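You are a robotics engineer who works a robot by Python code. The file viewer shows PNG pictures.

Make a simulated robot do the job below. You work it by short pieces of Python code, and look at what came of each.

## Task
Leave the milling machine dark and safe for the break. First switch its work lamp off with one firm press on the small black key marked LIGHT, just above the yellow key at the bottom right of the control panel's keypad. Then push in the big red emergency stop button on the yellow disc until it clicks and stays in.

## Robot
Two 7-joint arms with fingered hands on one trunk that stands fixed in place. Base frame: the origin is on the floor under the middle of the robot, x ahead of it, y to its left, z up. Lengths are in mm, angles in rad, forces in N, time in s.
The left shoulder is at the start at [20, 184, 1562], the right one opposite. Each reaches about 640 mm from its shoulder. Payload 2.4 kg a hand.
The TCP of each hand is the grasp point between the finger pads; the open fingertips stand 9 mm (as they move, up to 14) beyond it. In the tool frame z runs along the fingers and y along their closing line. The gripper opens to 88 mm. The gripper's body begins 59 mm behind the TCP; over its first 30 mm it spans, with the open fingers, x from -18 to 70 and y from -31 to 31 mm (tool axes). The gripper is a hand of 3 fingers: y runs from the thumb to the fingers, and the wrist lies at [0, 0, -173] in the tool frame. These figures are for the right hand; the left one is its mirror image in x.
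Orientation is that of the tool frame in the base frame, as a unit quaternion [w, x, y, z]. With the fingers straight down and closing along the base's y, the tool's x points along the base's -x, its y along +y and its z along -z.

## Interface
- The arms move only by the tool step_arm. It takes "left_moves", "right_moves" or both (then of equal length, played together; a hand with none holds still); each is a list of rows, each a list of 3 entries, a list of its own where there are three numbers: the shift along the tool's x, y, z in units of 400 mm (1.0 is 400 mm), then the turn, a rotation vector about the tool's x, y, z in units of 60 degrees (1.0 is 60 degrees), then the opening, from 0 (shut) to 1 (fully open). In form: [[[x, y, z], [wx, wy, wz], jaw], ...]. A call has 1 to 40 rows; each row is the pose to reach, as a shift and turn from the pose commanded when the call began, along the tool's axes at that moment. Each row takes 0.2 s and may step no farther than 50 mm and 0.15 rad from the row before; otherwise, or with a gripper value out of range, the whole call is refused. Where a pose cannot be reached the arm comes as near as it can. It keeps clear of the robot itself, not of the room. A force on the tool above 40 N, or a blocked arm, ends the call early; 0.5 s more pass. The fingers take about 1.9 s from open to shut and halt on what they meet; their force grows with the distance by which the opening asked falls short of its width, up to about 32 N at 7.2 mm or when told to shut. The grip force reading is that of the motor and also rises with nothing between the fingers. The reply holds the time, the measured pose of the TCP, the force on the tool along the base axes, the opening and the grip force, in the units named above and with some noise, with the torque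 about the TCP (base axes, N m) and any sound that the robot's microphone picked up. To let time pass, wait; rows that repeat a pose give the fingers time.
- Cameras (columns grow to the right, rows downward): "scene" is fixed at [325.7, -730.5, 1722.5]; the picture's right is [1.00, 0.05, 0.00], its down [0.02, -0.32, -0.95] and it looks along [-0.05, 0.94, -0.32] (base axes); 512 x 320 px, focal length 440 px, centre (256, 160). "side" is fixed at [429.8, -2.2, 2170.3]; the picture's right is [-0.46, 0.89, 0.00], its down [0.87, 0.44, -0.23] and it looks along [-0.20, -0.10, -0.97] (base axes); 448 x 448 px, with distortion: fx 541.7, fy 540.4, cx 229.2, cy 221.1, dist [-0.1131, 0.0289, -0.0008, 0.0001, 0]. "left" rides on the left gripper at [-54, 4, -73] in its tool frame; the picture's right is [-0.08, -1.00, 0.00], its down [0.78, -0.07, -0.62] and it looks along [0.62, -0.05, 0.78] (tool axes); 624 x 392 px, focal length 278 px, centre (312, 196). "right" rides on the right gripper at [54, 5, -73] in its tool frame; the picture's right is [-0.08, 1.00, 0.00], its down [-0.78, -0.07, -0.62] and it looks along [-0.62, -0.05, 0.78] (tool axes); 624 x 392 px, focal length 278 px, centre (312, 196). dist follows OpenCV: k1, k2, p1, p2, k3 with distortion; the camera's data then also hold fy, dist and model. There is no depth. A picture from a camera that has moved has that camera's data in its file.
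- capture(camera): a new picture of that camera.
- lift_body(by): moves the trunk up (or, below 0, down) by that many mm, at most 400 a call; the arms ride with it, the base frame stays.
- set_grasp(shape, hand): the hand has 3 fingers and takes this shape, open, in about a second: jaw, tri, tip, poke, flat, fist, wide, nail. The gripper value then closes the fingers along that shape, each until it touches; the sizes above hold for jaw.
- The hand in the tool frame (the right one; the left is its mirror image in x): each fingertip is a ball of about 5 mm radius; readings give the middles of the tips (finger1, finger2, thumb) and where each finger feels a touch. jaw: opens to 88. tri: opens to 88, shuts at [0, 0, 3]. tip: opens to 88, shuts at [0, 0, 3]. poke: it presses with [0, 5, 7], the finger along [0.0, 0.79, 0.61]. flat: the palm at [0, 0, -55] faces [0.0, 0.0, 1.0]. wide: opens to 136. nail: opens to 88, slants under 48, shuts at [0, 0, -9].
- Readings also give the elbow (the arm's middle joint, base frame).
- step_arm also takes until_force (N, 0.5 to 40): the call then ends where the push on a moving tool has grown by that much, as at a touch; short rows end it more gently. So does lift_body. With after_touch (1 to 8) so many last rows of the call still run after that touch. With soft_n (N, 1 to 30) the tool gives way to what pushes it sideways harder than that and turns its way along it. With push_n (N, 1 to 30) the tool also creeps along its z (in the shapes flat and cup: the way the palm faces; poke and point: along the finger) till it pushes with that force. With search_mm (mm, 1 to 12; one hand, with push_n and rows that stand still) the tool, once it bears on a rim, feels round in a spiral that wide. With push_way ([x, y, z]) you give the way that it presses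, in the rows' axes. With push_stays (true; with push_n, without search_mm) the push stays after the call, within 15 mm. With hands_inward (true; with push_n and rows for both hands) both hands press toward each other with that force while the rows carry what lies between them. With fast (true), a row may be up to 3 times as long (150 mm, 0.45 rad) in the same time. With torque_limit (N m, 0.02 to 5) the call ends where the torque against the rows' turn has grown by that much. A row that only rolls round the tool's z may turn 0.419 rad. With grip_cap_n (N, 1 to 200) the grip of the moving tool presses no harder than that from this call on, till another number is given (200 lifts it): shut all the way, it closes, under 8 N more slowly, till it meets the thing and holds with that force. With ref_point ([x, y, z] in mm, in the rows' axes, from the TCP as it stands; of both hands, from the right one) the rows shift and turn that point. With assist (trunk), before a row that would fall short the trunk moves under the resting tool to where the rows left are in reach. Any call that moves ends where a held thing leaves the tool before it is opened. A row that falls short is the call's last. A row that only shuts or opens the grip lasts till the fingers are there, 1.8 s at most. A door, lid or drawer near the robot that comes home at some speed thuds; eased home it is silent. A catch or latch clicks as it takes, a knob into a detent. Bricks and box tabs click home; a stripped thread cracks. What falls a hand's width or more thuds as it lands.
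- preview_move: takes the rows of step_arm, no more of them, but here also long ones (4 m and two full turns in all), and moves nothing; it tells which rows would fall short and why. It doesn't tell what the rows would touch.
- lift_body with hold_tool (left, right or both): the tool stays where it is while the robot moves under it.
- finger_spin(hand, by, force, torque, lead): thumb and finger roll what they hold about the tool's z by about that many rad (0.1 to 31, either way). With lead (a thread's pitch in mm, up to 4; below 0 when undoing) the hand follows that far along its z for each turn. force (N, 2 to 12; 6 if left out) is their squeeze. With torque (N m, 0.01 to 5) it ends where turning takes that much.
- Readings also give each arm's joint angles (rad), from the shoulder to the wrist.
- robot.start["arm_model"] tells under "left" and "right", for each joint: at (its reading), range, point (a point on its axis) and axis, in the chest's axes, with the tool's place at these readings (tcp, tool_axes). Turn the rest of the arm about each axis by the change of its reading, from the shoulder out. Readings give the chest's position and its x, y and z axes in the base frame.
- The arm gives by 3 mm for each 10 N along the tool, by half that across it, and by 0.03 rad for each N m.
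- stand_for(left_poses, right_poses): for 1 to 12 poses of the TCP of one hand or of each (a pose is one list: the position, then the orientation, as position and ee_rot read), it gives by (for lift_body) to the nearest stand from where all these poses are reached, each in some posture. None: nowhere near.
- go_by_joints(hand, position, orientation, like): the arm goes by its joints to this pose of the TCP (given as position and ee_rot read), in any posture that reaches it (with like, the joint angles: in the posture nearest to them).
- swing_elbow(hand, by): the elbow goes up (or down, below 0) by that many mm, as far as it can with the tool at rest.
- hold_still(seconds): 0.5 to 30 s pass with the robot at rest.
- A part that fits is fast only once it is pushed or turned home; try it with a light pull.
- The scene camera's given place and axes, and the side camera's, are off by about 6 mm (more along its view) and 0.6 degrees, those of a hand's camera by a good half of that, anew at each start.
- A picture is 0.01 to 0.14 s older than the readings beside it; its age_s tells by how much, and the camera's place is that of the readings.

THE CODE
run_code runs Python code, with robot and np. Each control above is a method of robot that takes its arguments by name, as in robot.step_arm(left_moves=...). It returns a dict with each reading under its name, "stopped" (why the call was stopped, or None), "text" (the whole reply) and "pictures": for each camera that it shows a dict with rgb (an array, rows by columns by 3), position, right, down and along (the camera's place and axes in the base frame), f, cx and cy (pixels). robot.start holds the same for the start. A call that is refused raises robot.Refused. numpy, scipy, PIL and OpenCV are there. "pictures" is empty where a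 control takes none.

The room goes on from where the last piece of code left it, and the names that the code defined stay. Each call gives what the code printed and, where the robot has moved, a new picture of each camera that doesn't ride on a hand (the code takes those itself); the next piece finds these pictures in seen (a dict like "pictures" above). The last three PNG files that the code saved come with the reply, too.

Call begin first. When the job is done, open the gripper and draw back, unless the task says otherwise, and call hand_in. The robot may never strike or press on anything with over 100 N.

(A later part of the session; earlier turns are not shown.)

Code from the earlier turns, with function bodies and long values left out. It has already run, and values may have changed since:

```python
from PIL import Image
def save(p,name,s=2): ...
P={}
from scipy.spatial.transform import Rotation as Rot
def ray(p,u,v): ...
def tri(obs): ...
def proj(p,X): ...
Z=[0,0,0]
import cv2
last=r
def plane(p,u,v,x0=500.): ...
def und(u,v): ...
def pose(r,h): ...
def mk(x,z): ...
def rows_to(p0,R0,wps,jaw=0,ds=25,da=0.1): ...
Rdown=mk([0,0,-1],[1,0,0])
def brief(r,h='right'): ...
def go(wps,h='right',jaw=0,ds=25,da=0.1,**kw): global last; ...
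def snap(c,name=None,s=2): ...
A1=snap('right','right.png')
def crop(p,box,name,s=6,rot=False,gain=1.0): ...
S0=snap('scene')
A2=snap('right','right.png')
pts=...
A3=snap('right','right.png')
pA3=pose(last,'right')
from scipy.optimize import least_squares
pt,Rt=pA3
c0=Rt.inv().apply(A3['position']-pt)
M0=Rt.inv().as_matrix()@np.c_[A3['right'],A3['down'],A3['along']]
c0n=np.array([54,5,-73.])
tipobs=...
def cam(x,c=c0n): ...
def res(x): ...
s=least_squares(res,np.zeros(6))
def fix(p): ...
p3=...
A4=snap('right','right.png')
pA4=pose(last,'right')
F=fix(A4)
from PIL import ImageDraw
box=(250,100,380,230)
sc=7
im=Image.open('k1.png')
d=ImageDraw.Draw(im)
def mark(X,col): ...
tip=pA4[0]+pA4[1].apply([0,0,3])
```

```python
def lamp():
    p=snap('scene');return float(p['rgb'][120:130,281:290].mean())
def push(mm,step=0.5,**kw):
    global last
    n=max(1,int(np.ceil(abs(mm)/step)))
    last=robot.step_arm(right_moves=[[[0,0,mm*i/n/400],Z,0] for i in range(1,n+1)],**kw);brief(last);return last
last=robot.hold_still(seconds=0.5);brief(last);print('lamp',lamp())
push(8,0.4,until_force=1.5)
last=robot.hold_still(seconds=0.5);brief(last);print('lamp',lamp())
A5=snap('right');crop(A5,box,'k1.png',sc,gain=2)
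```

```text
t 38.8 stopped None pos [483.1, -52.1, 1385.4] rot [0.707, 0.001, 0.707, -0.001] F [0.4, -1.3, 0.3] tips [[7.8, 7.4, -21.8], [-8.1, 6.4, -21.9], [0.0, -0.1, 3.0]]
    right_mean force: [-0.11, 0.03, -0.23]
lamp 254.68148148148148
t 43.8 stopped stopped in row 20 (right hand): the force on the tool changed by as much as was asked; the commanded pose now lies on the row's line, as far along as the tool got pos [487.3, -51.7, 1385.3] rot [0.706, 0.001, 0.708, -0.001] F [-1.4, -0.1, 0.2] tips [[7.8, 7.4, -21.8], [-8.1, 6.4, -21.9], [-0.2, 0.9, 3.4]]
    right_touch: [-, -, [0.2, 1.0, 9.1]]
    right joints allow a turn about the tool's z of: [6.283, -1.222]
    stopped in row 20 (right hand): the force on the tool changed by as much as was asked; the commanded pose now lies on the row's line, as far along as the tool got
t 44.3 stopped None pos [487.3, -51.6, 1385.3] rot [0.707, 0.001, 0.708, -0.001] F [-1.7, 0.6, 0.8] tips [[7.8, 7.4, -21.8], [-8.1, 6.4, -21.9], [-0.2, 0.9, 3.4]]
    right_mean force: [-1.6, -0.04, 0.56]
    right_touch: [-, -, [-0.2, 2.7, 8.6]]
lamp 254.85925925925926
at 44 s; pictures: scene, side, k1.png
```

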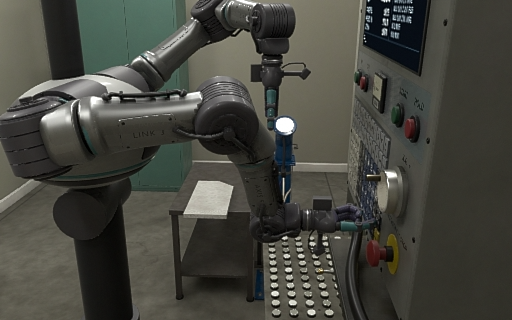

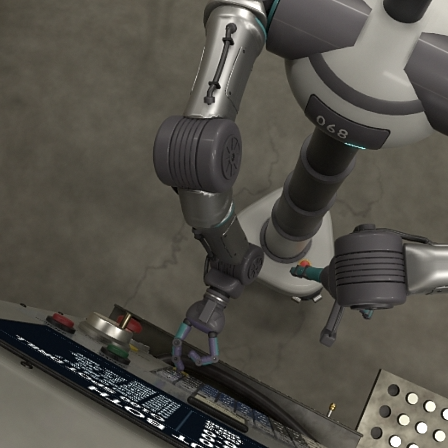

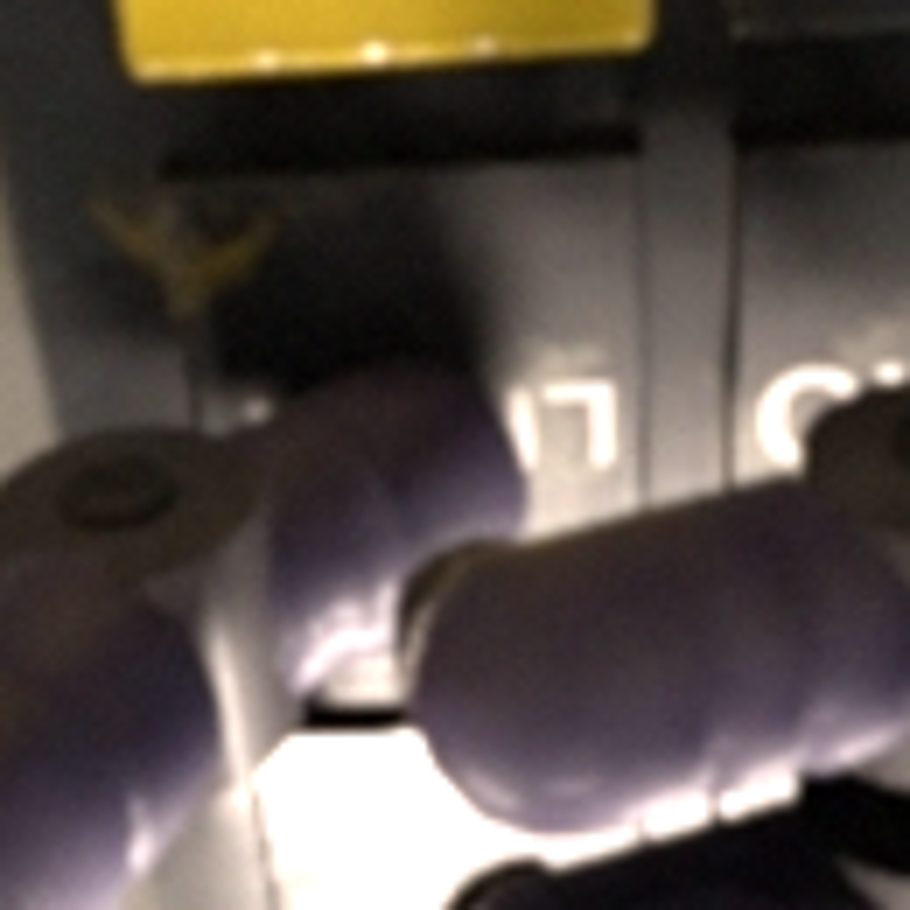

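```python
for i in range(10):
    push(0.8,0.8)
    L=lamp();f=-last['right_wrist_force'][0];print('  lamp',L,'f',f)
    if L<200 or f>12 or last['stopped']: break
A6=snap('right');crop(A6,box,'k1.png',sc,gain=2)
push(-25,5)
print('lamp',lamp())
S1=snap('scene','scene.png',2)
```

```text
t 44.6 stopped None pos [487.3, -51.6, 1385.3] rot [0.706, 0.002, 0.708, -0.001] F [-2.8, 0.1, -0.1] tips [[7.8, 7.4, -21.8], [-8.1, 6.4, -21.9], [-0.2, 0.9, 3.4]]
    right_touch: [-, -, [0.6, 1.9, 8.7]]
    right joints allow a turn about the tool's z of: [6.283, -1.222]
  lamp 254.6962962962963 f 2.8
t 45.1 stopped None pos [489.8, -51.3, 1385.1] rot [0.707, 0.002, 0.708, -0.002] F [-2.9, 0.4, 1.1] tips [[7.8, 7.4, -21.8], [-8.1, 6.4, -21.9], [0.0, 0.3, 3.2]]
    right_touch: [-, -, [0.1, 2.4, 8.3]]
    right joints allow a turn about the tool's z of: [6.283, -1.222]
    heard: click
  lamp 254.82592592592593 f 2.9
t 45.7 stopped None pos [490.6, -51.8, 1386.0] rot [0.706, 0.002, 0.708, -0.002] F [-3.2, 0.3, -0.8] tips [[7.8, 7.4, -21.8], [-8.1, 6.4, -21.9], [0.1, -0.6, 2.3]]
    right_touch: [-, -, [0.2, 2.1, 9.5]]
    right joints allow a turn about the tool's z of: [6.283, -1.222]
  lamp 254.7925925925926 f 3.2
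t 46.1 stopped None pos [490.2, -51.5, 1385.9] rot [0.707, 0.002, 0.707, -0.002] F [-4.5, -1.5, 0.7] tips [[7.8, 7.4, -21.8], [-8.1, 6.4, -21.9], [-0.4, 0.4, 2.9]]
    right_touch: [-, -, [0.1, 1.4, 9.2]]
    right joints allow a turn about the tool's z of: [6.283, -1.222]
  lamp 254.87037037037038 f 4.5
t 46.8 stopped None pos [490.3, -52.3, 1385.9] rot [0.706, 0.001, 0.708, 0.0] F [-6.3, 0.5, 1.6] tips [[7.8, 7.4, -21.8], [-8.1, 6.4, -21.9], [0.5, 1.9, 2.5]]
    right_touch: [-, -, [-0.2, 3.1, 8.6]]
    right joints allow a turn about the tool's z of: [6.283, -1.222]
  lamp 254.7 f 6.3
t 47.2 stopped None pos [488.6, -53.2, 1385.4] rot [0.706, 0.001, 0.708, -0.001] F [-8.1, -1.5, 0.1] tips [[7.8, 7.4, -21.8], [-8.1, 6.4, -21.9], [0.2, 1.0, 2.7]]
    right_touch: [-, -, [0.0, 2.4, 9.0]]
    right joints allow a turn about the tool's z of: [6.283, -1.222]
  lamp 254.74074074074073 f 8.1
t 47.7 stopped None pos [490.3, -52.3, 1385.5] rot [0.707, 0.001, 0.708, -0.001] F [-9.0, -0.6, 0.4] tips [[7.8, 7.4, -21.8], [-8.1, 6.4, -21.9], [0.6, 1.0, 2.2]]
    right_touch: [-, -, [0.4, 1.7, 9.3]]
    right joints allow a turn about the tool's z of: [6.283, -1.222]
  lamp 254.78518518518518 f 9.0
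t 48.1 stopped None pos [490.4, -52.1, 1385.5] rot [0.707, 0.002, 0.708, -0.002] F [-9.3, -0.8, -0.6] tips [[7.8, 7.4, -21.8], [-8.1, 6.4, -21.9], [-0.5, 0.2, 1.3]]
    right_touch: [-, -, [-0.6, 2.4, 9.1]]
    right joints allow a turn about the tool's z of: [6.283, -1.222]
  lamp 254.61851851851853 f 9.3
t 48.8 stopped None pos [490.6, -52.2, 1385.5] rot [0.707, 0.002, 0.708, -0.002] F [-11.5, -1.6, 0.1] tips [[7.8, 7.4, -21.8], [-8.1, 6.4, -21.9], [-0.5, 0.2, 1.3]]
    right_touch: [-, -, [0.2, 1.9, 8.5]]
    right joints allow a turn about the tool's z of: [6.283, -1.222]
  lamp 254.74444444444444 f 11.5
t 49.3 stopped None pos [490.2, -52.3, 1385.5] rot [0.707, 0.002, 0.707, -0.002] F [-12.9, -2.4, 0.0] tips [[7.8, 7.4, -21.8], [-8.1, 6.4, -21.9], [0.3, 0.2, 1.6]]
    right_touch: [-, -, [-0.2, 2.1, 8.7]]
    right joints allow a turn about the tool's z of: [6.283, -1.222]
  lamp 254.74814814814815 f 12.9
t 50.6 stopped None pos [472.1, -51.5, 1386.1] rot [0.707, 0.001, 0.708, -0.001] F [-0.9, -0.2, 0.0] tips [[7.8, 7.4, -21.8], [-8.1, 6.4, -21.9], [0.1, -1.2, 3.7]]
    right joints allow a turn about the tool's z of: [6.283, -1.222]
lamp 254.75185185185185
at 51 s; pictures: scene, side, k1.png, scene.png
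```

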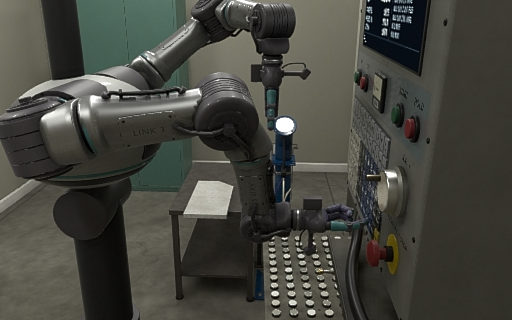

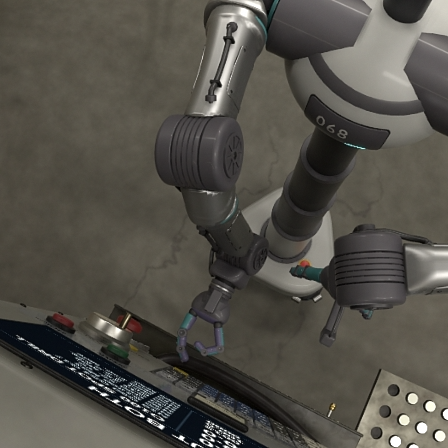

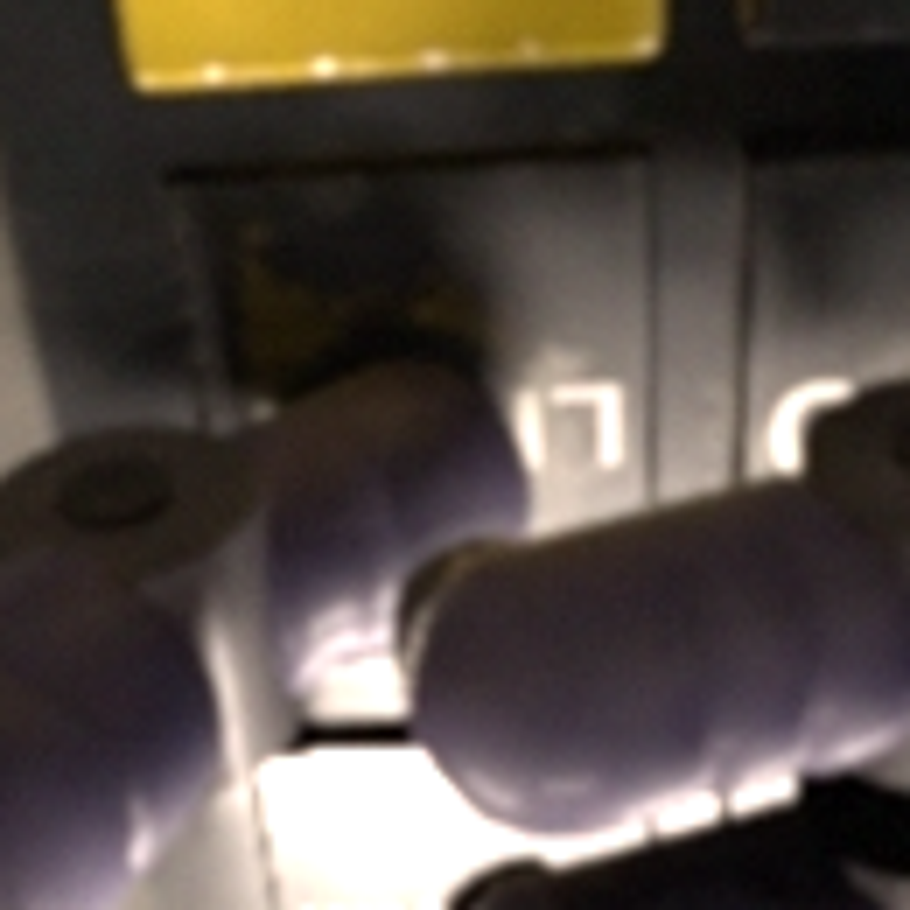

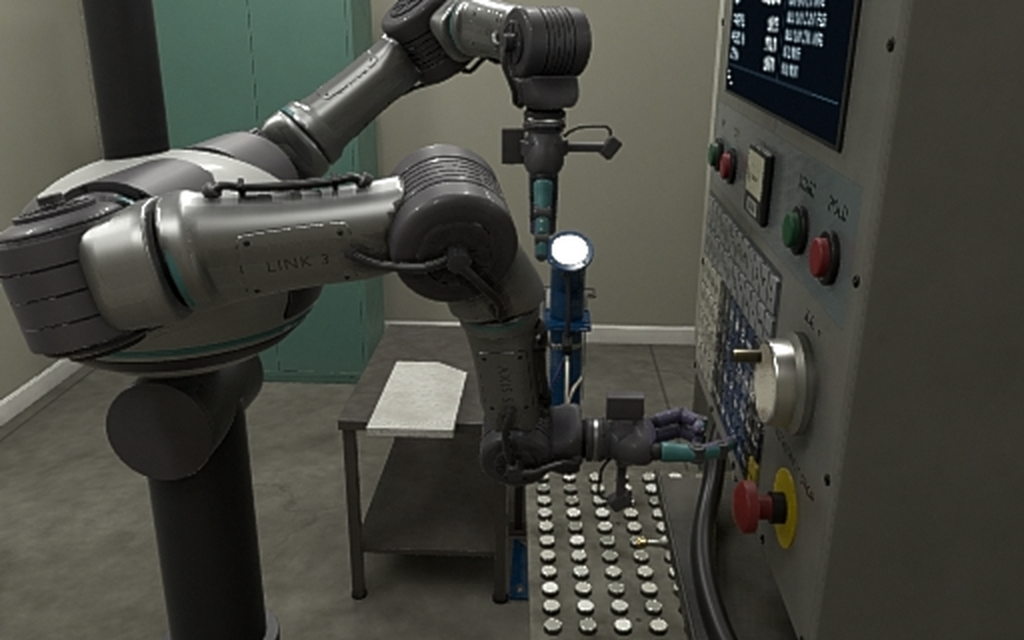

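```python
S1=snap('scene');D1=snap('side');L1=snap('left')
def dif(a,b,name,s=2):
    a=cv2.GaussianBlur(a['rgb'].astype(np.float32),(0,0),1.2);b=cv2.GaussianBlur(b['rgb'].astype(np.float32),(0,0),1.2)
    print(name,a.mean(),b.mean())
    im=Image.fromarray(np.clip(128+4*(b-a),0,255).astype(np.uint8));im.resize((im.width*s,im.height*s)).save(name)
dif(S0,S1,'d1.png');dif(P['side'],D1,'d2.png');dif(P['left'],L1,'d3.png')
```

```text
d1.png 66.98708 67.16023
d2.png 79.46816 78.90376
d3.png 64.90697 66.476685
at 51 s; pictures: d1.png, d2.png, d3.png
```

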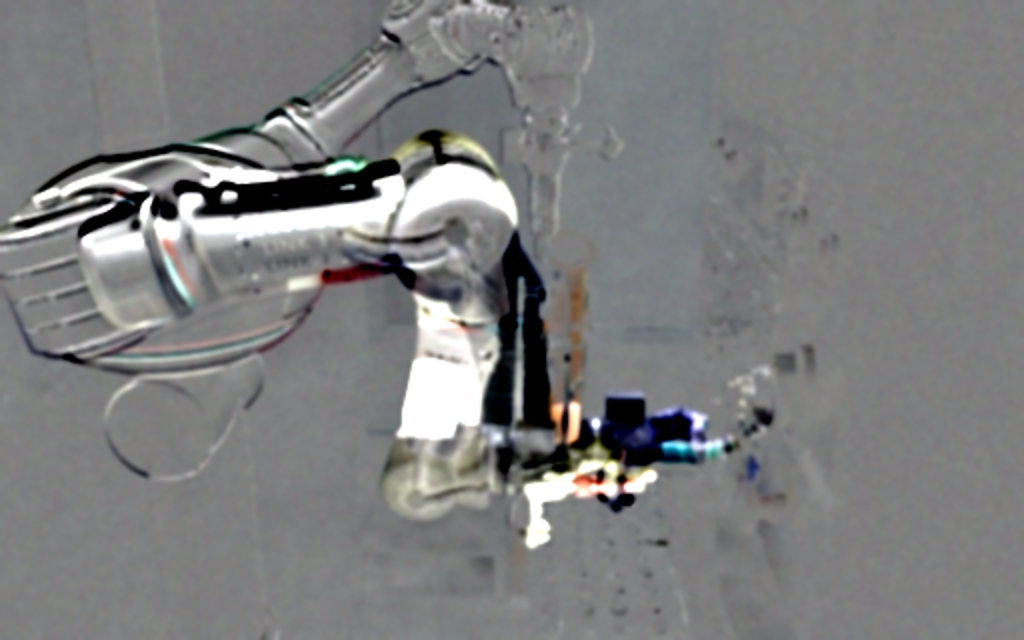

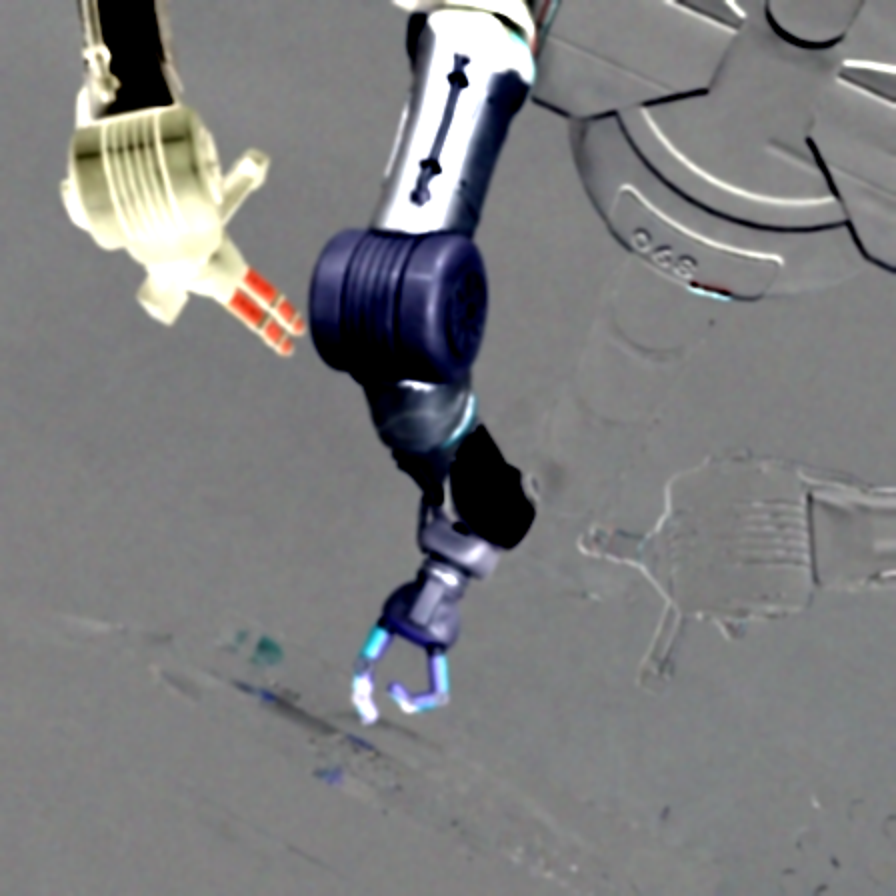

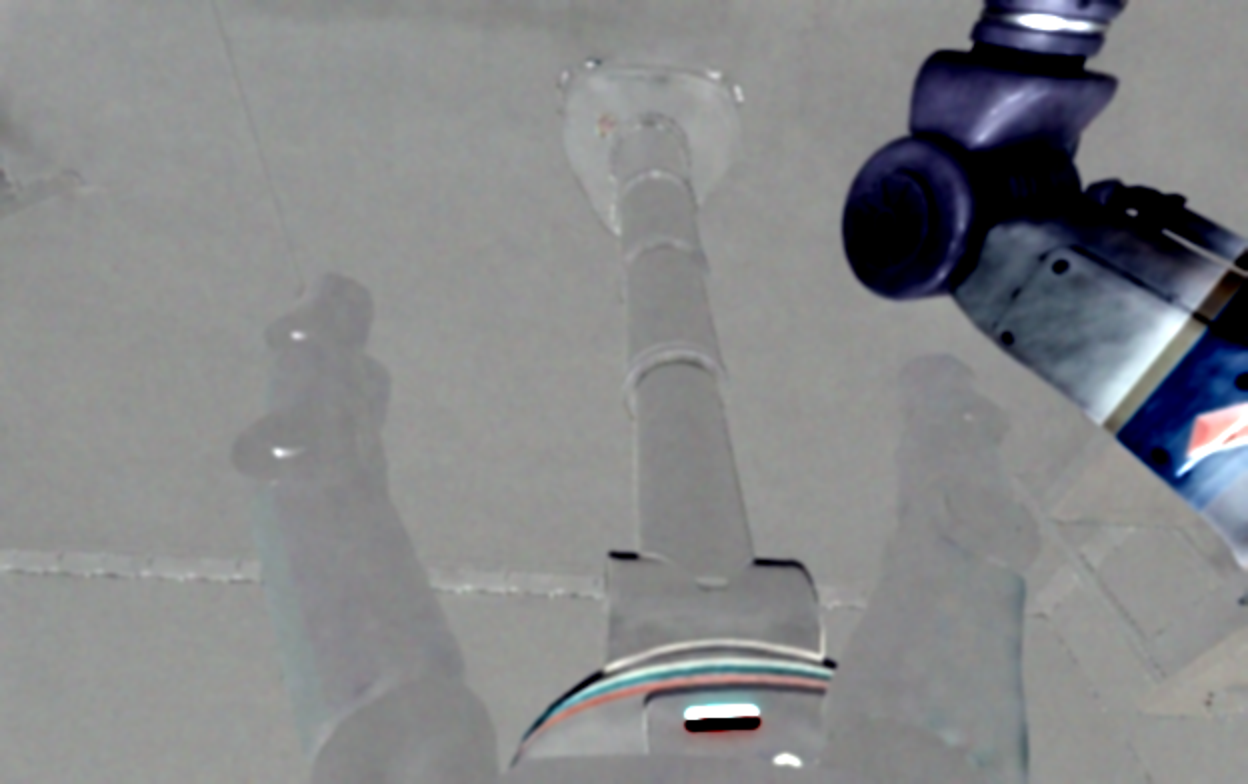

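```python
last=robot.hold_still(seconds=0.5)
go([([420,-60,1386],Rdown)])
pl,Rl=pose(last,'left')
Rv=mk([0,0,-1],[0.6,0.75,0.25])
for nm,w in [('a',[([300,230,1450],Rl),([380,380,1500],Rv)]),('b',[([320,200,1420],Rl),([390,330,1450],Rv)])]:
    rows=rows_to(pl,Rl,w,jaw=1,ds=50,da=0.2)
    print(nm,len(rows),robot.preview_move(left_moves=rows)['text'])
```

```text
t 52.2 stopped None pos [418.9, -60.7, 1385.4] rot [0.707, -0.002, 0.707, 0.002] F [-0.6, 0.0, -0.3] tips [[7.8, 7.4, -21.8], [-8.1, 6.4, -21.9], [0.1, -1.2, 3.7]]
    right joints allow a turn about the tool's z of: [6.283, -1.396]
a 14 every row is in reach
left fingertips at the last pose, as now bent (base frame): [[342.0, 410.0, 1509.0], [344.0, 413.0, 1493.0], [420.0, 350.0, 1501.0]]
b 14 every row is in reach
left fingertips at the last pose, as now bent (base frame): [[352.0, 360.0, 1459.0], [354.0, 363.0, 1443.0], [430.0, 300.0, 1451.0]]
at 52 s; pictures: scene, side
```

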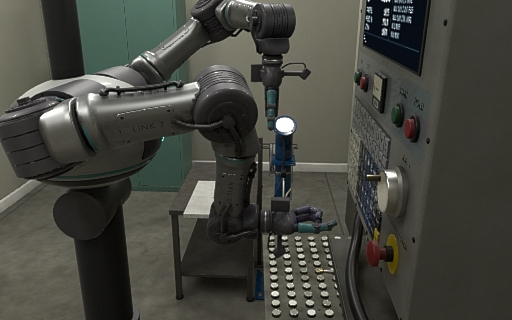

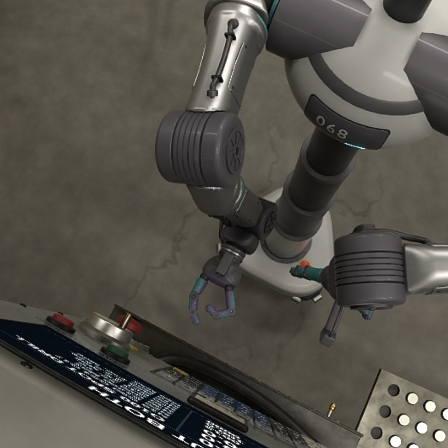

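```python
Rv=mk([0.3,0.85,0.45],[0.15,0.45,-0.87])
w=[([320,130,1530],Rv)]
rows=rows_to(pl,Rl,w,jaw=1);t=robot.preview_move(left_moves=rows)['text'];print(t)
if 'every row' in t:
    go(w,h='left',jaw=1)
    B1=snap('left');Image.fromarray(B1['rgb']).resize((1248,784),Image.LANCZOS).rotate(180).save('left.png')
```

```text
every row is in reach
left fingertips at the last pose, as now bent (base frame): [[364.0, 107.0, 1524.0], [368.0, 120.0, 1531.0], [273.0, 146.0, 1528.0]]
t 56.5 stopped None pos [319.4, 129.4, 1529.6] rot [-0.146, 0.79, 0.561, 0.199] F [0.5, 0.1, -0.2] tips [[-8.4, 49.4, 2.7], [7.8, 48.4, 3.1], [0.7, -50.2, 2.9]]
    left joints allow a turn about the tool's z of: [0.698, -5.934]
at 57 s; pictures: scene, side, left.png
```

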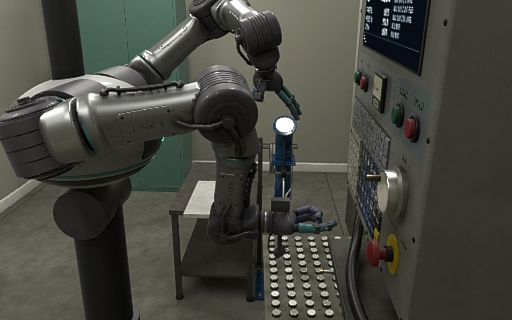

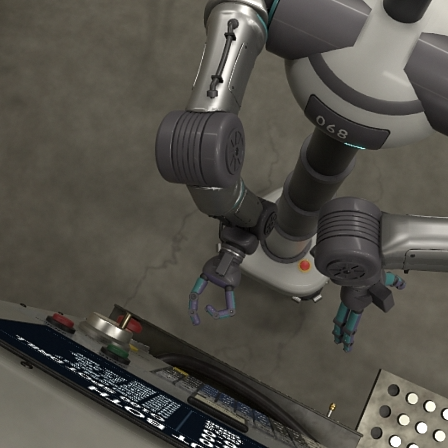

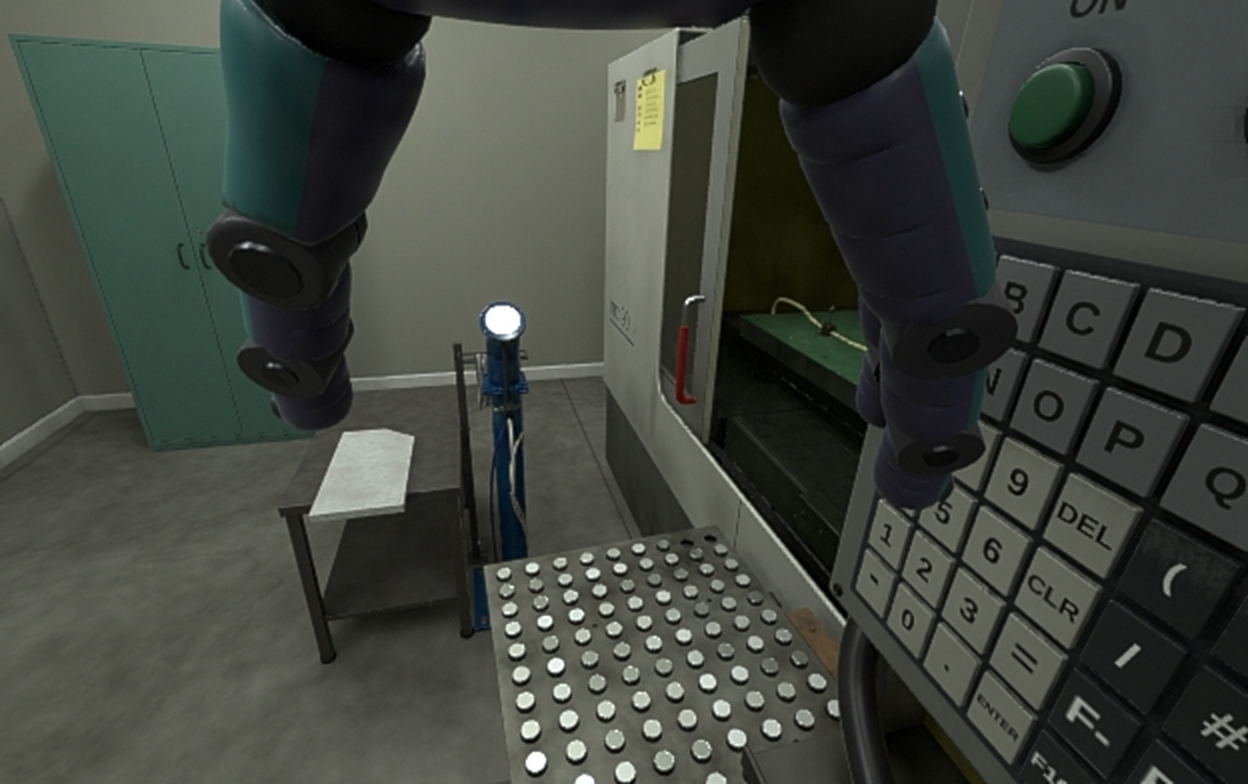

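```python
print('disc',tri([(S1,286,125),(B1,624-503/2,392-321/2)]))
pl,Rl=pose(last,'left')
Rv=mk([0.42,0.35,0.8],[0.62,0.5,-0.6])
w=[([330,300,1540],Rl),([400,450,1560],Rv)]
rows=rows_to(pl,Rl,w,jaw=1);t=robot.preview_move(left_moves=rows)['text'];print(t)
if 'every row' in t:
    go(w,h='left',jaw=1)
    B2=snap('left');Image.fromarray(B2['rgb']).resize((1248,784),Image.LANCZOS).rotate(180).save('left.png')
```

```text
disc (array([ 371.264, 1600.344, 1129.285]), [3.0, 3.0])
left hand would fall short: row 10, 11, 12, 13, 14 (row 10: joint 7 at its end (1 is at the shoulder); short by 18.0 mm and 0.07 rad; another posture of the arm reaches the last pose; with assist the robot looks for a place from which the rows are in reach)
left fingertips at the last pose, as now bent (base frame): [[430.0, 409.0, 1553.0], [437.0, 415.0, 1566.0], [371.0, 489.0, 1559.0]]
at 57 s; pictures: scene, side
```

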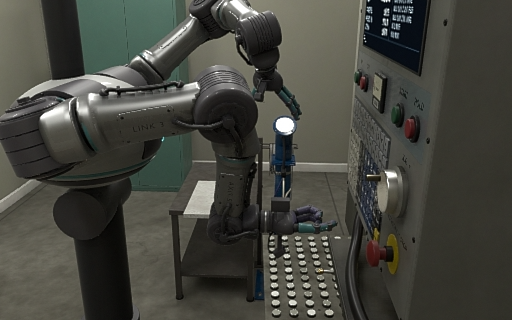

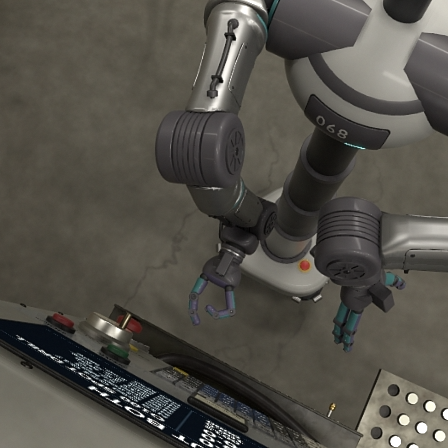

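```python
Rl0=mk([-1,0,0],[0,0,-1])
Rv=mk([0,0,-1],[0.7,0.5,0.5])
w1=[([320,330,1480],Rl0)];w2=[([430,500,1530],Rv)]
t=robot.preview_move(left_moves=rows_to(pl,Rl,w1+w2,jaw=1,ds=50,da=0.2))['text'];print(t)
if 'every row' in t:
    go(w1,h='left',jaw=1)
    go(w2,h='left',jaw=1)
    B2=snap('left','left.png')
```

```text
every row is in reach
left fingertips at the last pose, as now bent (base frame): [[401.0, 538.0, 1539.0], [408.0, 543.0, 1525.0], [462.0, 460.0, 1532.0]]
t 61.0 stopped None pos [321.1, 329.3, 1479.7] rot [-0.002, 0.0, 1.0, -0.001] F [-0.2, -0.1, 0.2] tips [[-8.4, 49.4, 2.7], [7.8, 48.4, 3.1], [0.7, -50.2, 2.9]]
    left joints allow a turn about the tool's z of: [1.745, -4.712]
t 65.8 stopped None pos [429.2, 498.9, 1532.3] rot [0.827, -0.149, 0.475, 0.262] F [-0.5, 0.3, -0.5] tips [[-8.4, 49.4, 2.7], [7.8, 48.4, 3.1], [0.7, -50.2, 2.9]]
    left joints allow a turn about the tool's z of: [5.585, -2.094]
at 66 s; pictures: scene, side, left.png
```

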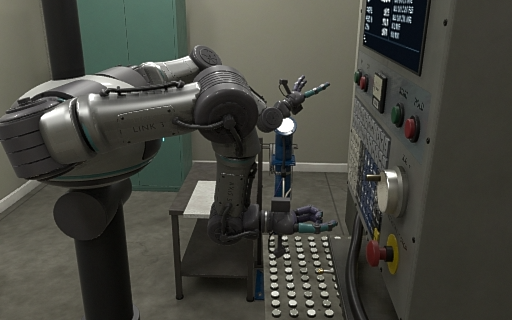

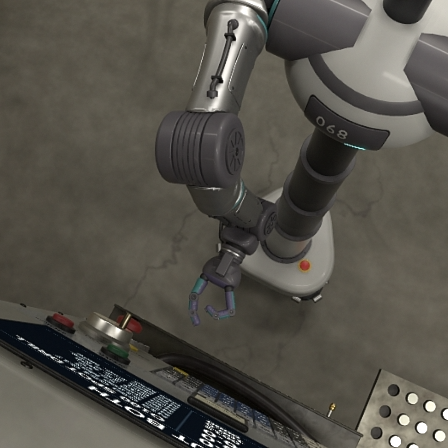

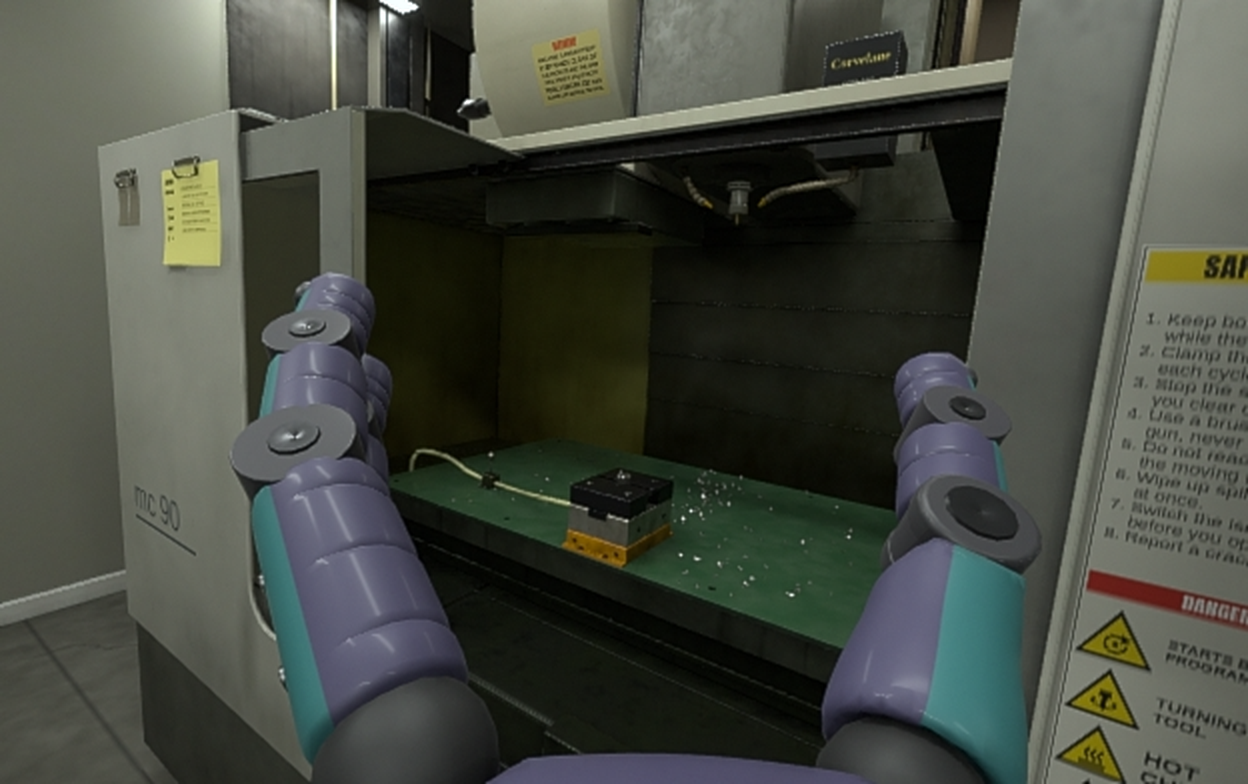

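```python
def gam(p,name,box=None,s=2,g=0.55):
    a=(255*(p['rgb']/255.)**g).astype(np.uint8);im=Image.fromarray(a)
    if box: im=im.crop(box)
    im.resize((im.width*s,im.height*s),Image.BICUBIC).save(name)
gam(B2,'b2.png',(170,30,520,260),4)
pl,Rl=pose(last,'left')
Rv=mk([0.6,0.3,-0.6],[0.5,0.25,0.85])
w=[([400,520,1520],Rv)]
t=robot.preview_move(left_moves=rows_to(pl,Rl,w,jaw=1))['text'];print(t)
if 'every row' in t:
    go(w,h='left',jaw=1)
    B3=snap('left','left.png')
```

```text
every row is in reach
left fingertips at the last pose, as now bent (base frame): [[373.0, 562.0, 1526.0], [385.0, 568.0, 1518.0], [424.0, 477.0, 1522.0]]
t 67.3 stopped None pos [399.6, 521.1, 1518.9] rot [0.932, -0.065, 0.279, 0.221] F [-0.1, 0.3, 0.6] tips [[-8.4, 49.4, 2.7], [7.8, 48.4, 3.1], [0.7, -50.2, 2.9]]
    left joints allow a turn about the tool's z of: [4.887, -1.396]
at 67 s; pictures: scene, side, b2.png, left.png
```

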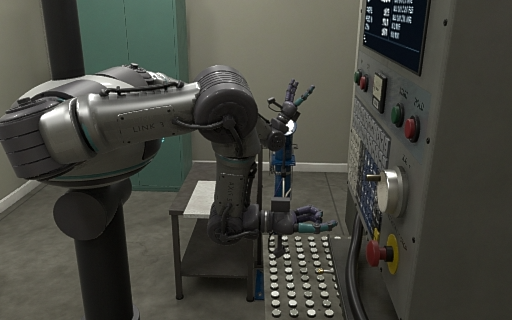

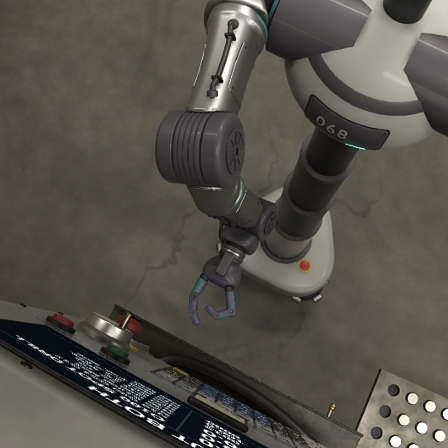

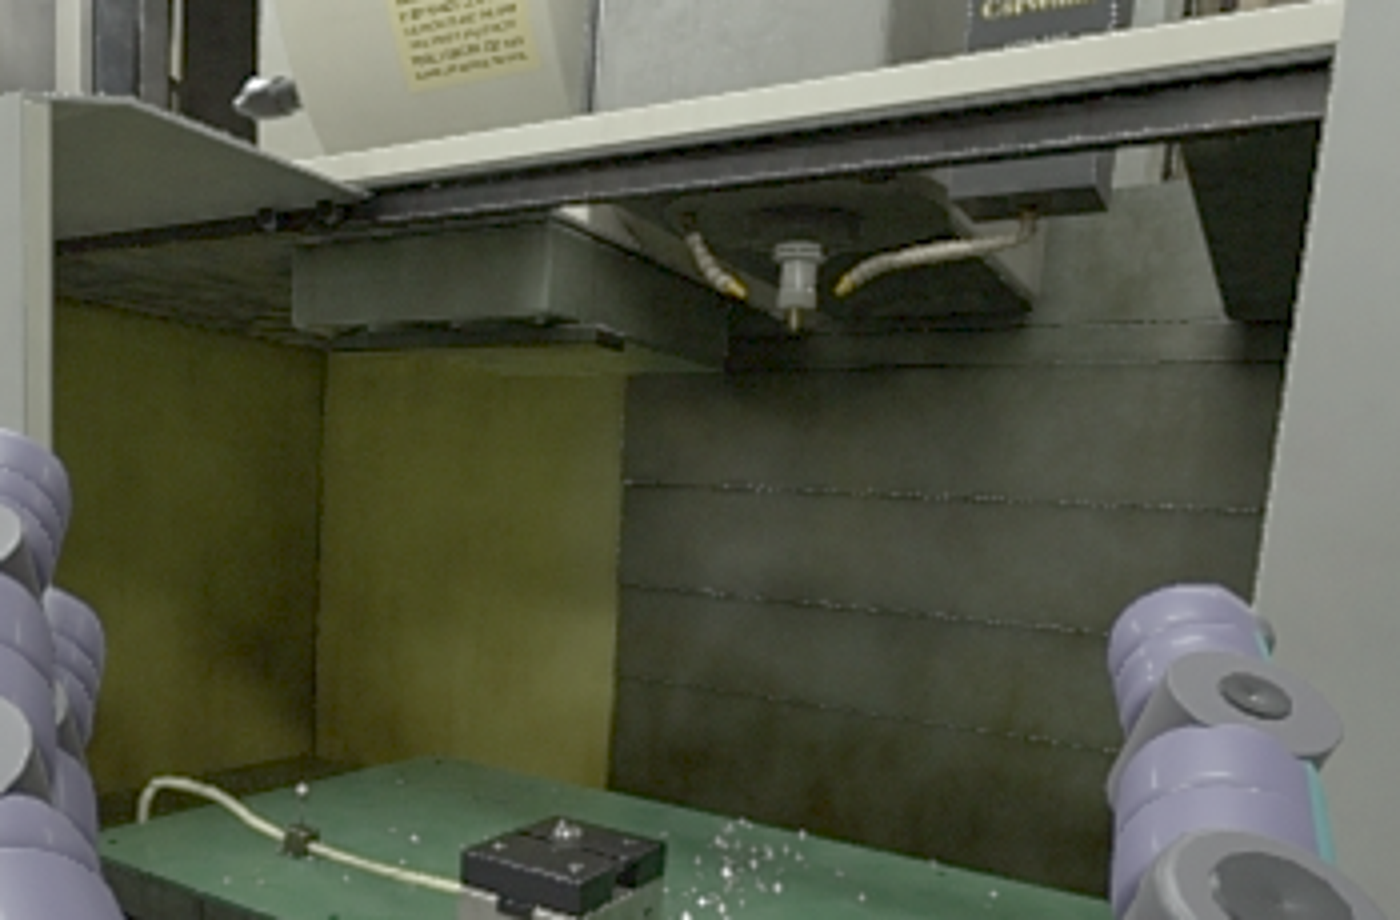

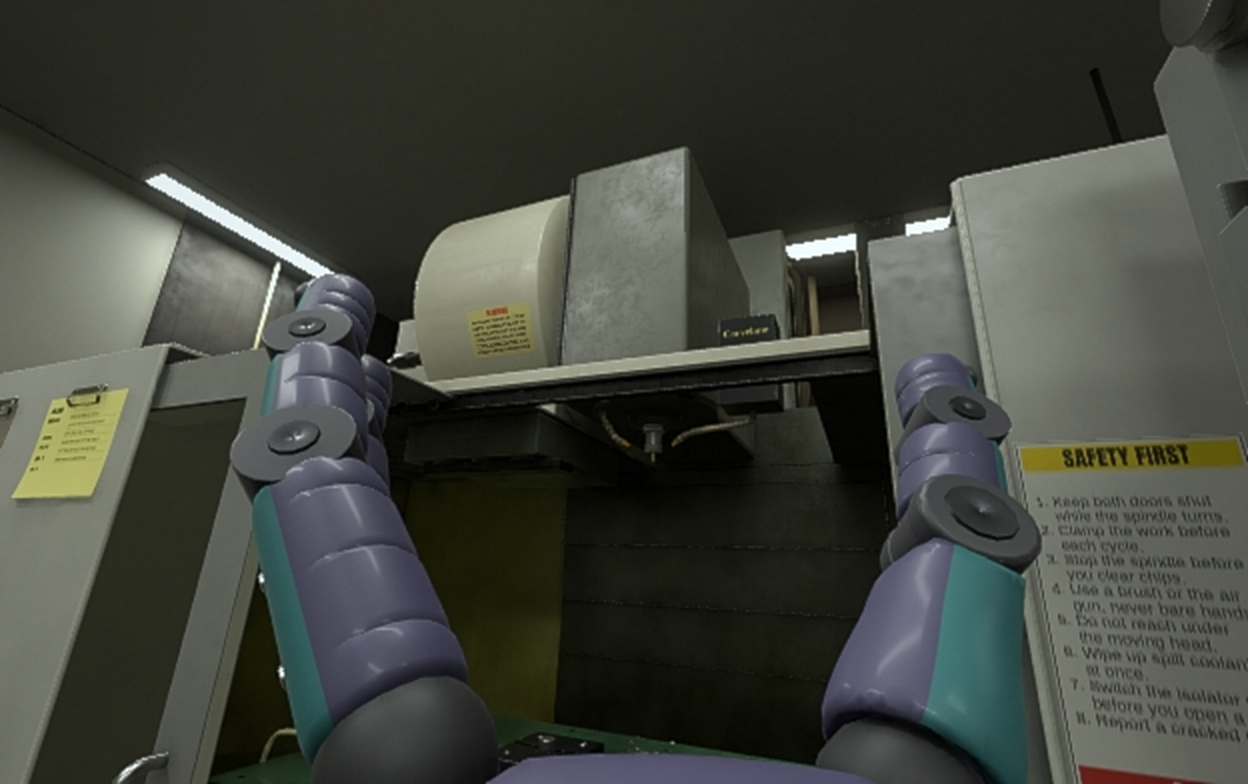

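```python
S2=snap('scene')
regs={'wall by mill':(335,40,348,150),'floor by mill':(335,180,345,200),'wall left':(2,175,12,185),'panel side':(460,50,505,250),'floor left':(5,240,50,310),'wall mid':(290,5,320,50)}
for k,(a,b,c,d_) in regs.items():
    print(k,[np.round(p['rgb'][b:d_,a:c].reshape(-1,3).mean(0),1).tolist() for p in (robot.start['pictures']['scene'],P['scene'],S0,S1,S2)])
pl,Rl=pose(last,'left')
for pos in ([420,640,1480],[400,620,1480],[400,580,1480]):
    Rv=mk([0,0,-1],[0.85,-0.1,0.5])
    w=[(pos,Rv)]
    t=robot.preview_move(left_moves=rows_to(pl,Rl,w,jaw=1))['text'];print(pos,t)
    if 'every row' in t:
        go(w,h='left',jaw=1)
        B4=snap('left','left.png');gam(B4,'b4.png');break
```

```text
wall by mill [[99.0, 96.1, 82.1], [99.4, 96.6, 82.4], [99.1, 96.2, 82.1], [97.9, 96.3, 83.1], [97.7, 96.2, 82.9]]
floor by mill [[83.2, 80.7, 70.5], [83.2, 80.6, 70.5], [83.4, 80.9, 70.6], [83.3, 81.2, 71.2], [82.9, 81.1, 71.3]]
wall left [[99.2, 97.7, 83.3], [99.0, 97.8, 83.4], [99.2, 98.0, 83.3], [99.1, 98.4, 84.1], [99.3, 98.2, 84.0]]
panel side [[54.3, 53.2, 45.7], [54.3, 53.2, 45.8], [54.6, 53.4, 46.0], [54.3, 53.2, 45.8], [54.3, 53.2, 45.7]]
floor left [[98.3, 96.0, 84.2], [98.4, 96.1, 84.3], [98.3, 95.9, 84.2], [98.1, 96.0, 84.3], [98.3, 96.1, 84.4]]
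wall mid [[112.1, 109.6, 94.7], [112.5, 109.9, 94.9], [112.0, 109.4, 94.6], [111.5, 110.1, 95.8], [119.0, 117.5, 101.8]]
[420, 640, 1480] left hand would fall short: row 2, 3, 4, 5, 6, 7, 8 (row 2: the arm is stretched; short by 13.0 mm and 0.07 rad; no clear posture reaches the last pose from here; with assist the robot looks for a place from which the rows are in reach)
left fingertips at the last pose, as now bent (base frame): [[424.0, 688.0, 1489.0], [432.0, 687.0, 1475.0], [417.0, 589.0, 1482.0]]
[400, 620, 1480] left hand would fall short: row 3, 4, 5, 6, 7, 8 (row 3: the arm is stretched; short by 15.0 mm and 0.087 rad; no clear posture reaches the last pose from here; with assist the robot looks for a place from which the rows are in reach)
left fingertips at the last pose, as now bent (base frame): [[404.0, 668.0, 1489.0], [412.0, 667.0, 1475.0], [397.0, 569.0, 1482.0]]
[400, 580, 1480] left hand would fall short: row 4, 5, 6, 7, 8 (row 4: the arm is stretched; short by 4.0 mm and 0.035 rad; no clear posture reaches the last pose from here; it does with the tool turned by [-0.14, 0.384, 0.314] rad about the base axes; with assist the robot looks for a place from which the rows are in reach)
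left fingertips at the last pose, as now bent (base frame): [[404.0, 628.0, 1489.0], [412.0, 627.0, 1475.0], [397.0, 529.0, 1482.0]]
at 67 s; pictures: scene, side
```

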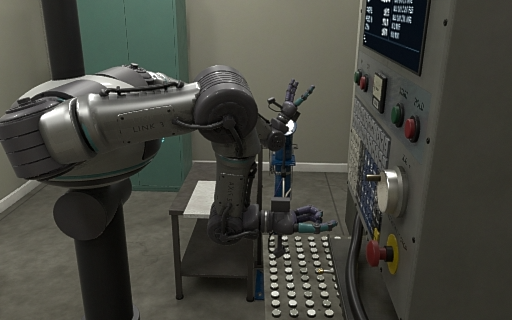

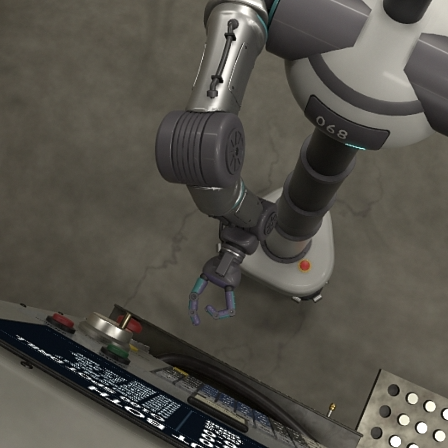

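```python
pl,Rl=pose(last,'left')
Rv=mk([0.75,-0.6,0.15],[0.6,0.75,0.1])
for pos in ([330,700,1500],[320,670,1500],[320,640,1500]):
    w=[([340,600,1500],Rv),(pos,Rv)]
    t=robot.preview_move(left_moves=rows_to(pl,Rl,w,jaw=1))['text'];print(pos,t)
    if 'every row' in t:
        go(w,h='left',jaw=1)
        B4=snap('left');a=Image.fromarray(B4['rgb']).resize((1248,784),Image.LANCZOS).rotate(-90,expand=True);a.save('left.png');break
```

```text
[330, 700, 1500] every row is in reach
left fingertips at the last pose, as now bent (base frame): [[335.0, 705.0, 1451.0], [347.0, 695.0, 1453.0], [322.0, 702.0, 1549.0]]
t 72.4 stopped None pos [329.8, 699.0, 1498.1] rot [0.68, -0.648, 0.171, -0.298] F [-0.2, 0.1, -0.3] tips [[-8.4, 49.4, 2.7], [7.8, 48.4, 3.1], [0.7, -50.2, 2.9]]
    left joints allow a turn about the tool's z of: [6.283, -0.175]
at 72 s; pictures: scene, side, left.png
```

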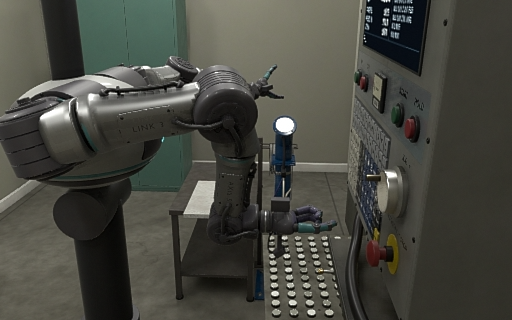

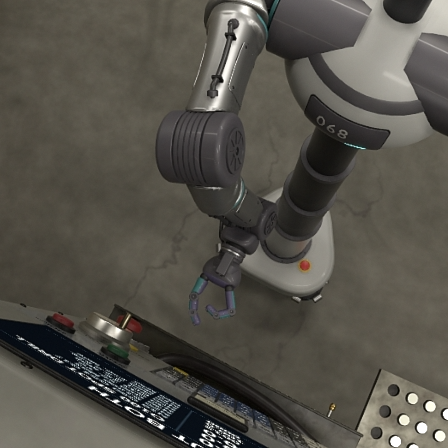

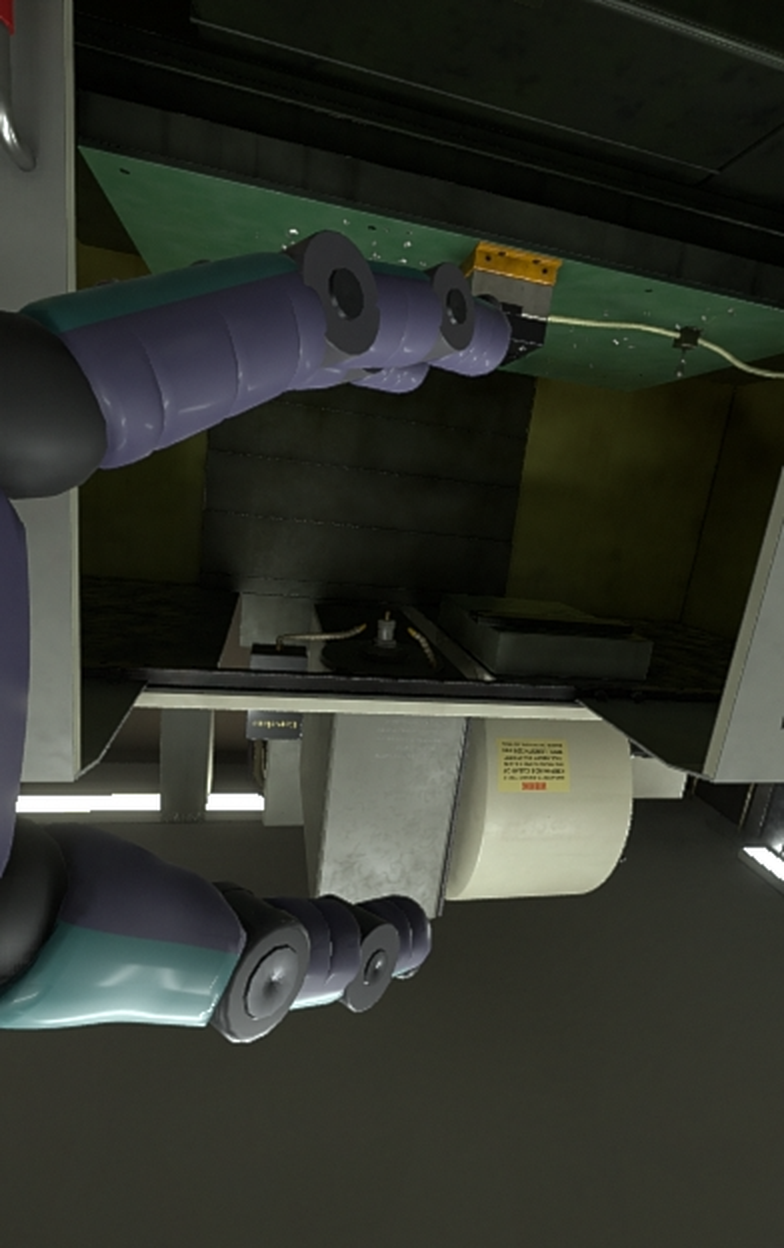

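```python
pl,Rl=pose(last,'left')
w=[([330,520,1490],Rv)]
t=robot.preview_move(left_moves=rows_to(pl,Rl,w,jaw=1))['text'];print(t)
if 'every row' in t: go(w,h='left',jaw=1)
go([([405,-148,1395],Rdown)])
A7=snap('right','right.png')
def fitcirc(p,x0,kind):
    a=p['rgb'].astype(float);r,g,b=a[...,0],a[...,1],a[...,2]
    m=((r>1.6*g)&(r>35)&(r>1.5*b)) if kind=='red' else ((g>2*b)&(r>45)&(g>0.65*r))
    n,lab,st,ce=cv2.connectedComponentsWithStats(m.astype(np.uint8))
    u,v=proj(fix(p),[x0,-147,1382]);best=min([i for i in range(1,n) if st[i,4]>300],key=lambda i:np.hypot(ce[i][0]-u,ce[i][1]-v))
    c=max(cv2.findContours((lab==best).astype(np.uint8),cv2.RETR_EXTERNAL,cv2.CHAIN_APPROX_NONE)[0],key=len)[:,0]
    return c
for kind,x0 in(('yellow',499.5),('red',471)):
    for nm,p in(('A1',A1),('A2',A2),('A7',A7)):
        c=fitcirc(p,x0,kind);X=np.array([plane(fix(p),u+.5,v+.5,x0)[1:] for u,v in c])
        if kind=='yellow': X=X[cv2.convexHull(X.astype(np.float32),returnPoints=False)[:,0]]
        q=least_squares(lambda z:np.linalg.norm(X-z[:2],axis=1)-z[2],[-147,1382,20],loss='cauchy',f_scale=.5)
        print(kind,nm,q.x,np.median(abs(q.fun)))
```

```text
every row is in reach
left fingertips at the last pose, as now bent (base frame): [[335.0, 526.0, 1443.0], [347.0, 516.0, 1445.0], [323.0, 523.0, 1541.0]]
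t 74.5 stopped None pos [329.1, 521.4, 1490.2] rot [0.68, -0.648, 0.17, -0.297] F [-0.7, 0.2, 0.0] tips [[-8.4, 49.4, 2.7], [7.8, 48.4, 3.1], [0.7, -50.2, 2.9]]
    left joints allow a turn about the tool's z of: [5.061, -1.745]
t 75.7 stopped None pos [406.3, -151.1, 1394.5] rot [0.709, -0.001, 0.706, 0.001] F [0.6, -0.1, 0.2] tips [[7.8, 7.4, -21.8], [-8.1, 6.4, -21.9], [0.1, -1.2, 3.7]]
    right joints allow a turn about the tool's z of: [6.283, -1.745]
yellow A1 [-145.928 1380.489   29.096] 0.0887252859311154
yellow A2 [-146.907 1381.983   29.375] 0.11636835277109725
yellow A7 [-146.643 1380.305   29.012] 0.08417217060763704
red A1 [-145.857 1380.612   19.647] 0.3717710223980326
red A2 [-146.179 1381.899   21.335] 0.897392606698272
red A7 [-146.721 1380.524   19.066] 0.15925070354393256
at 76 s; pictures: scene, side, right.png
```

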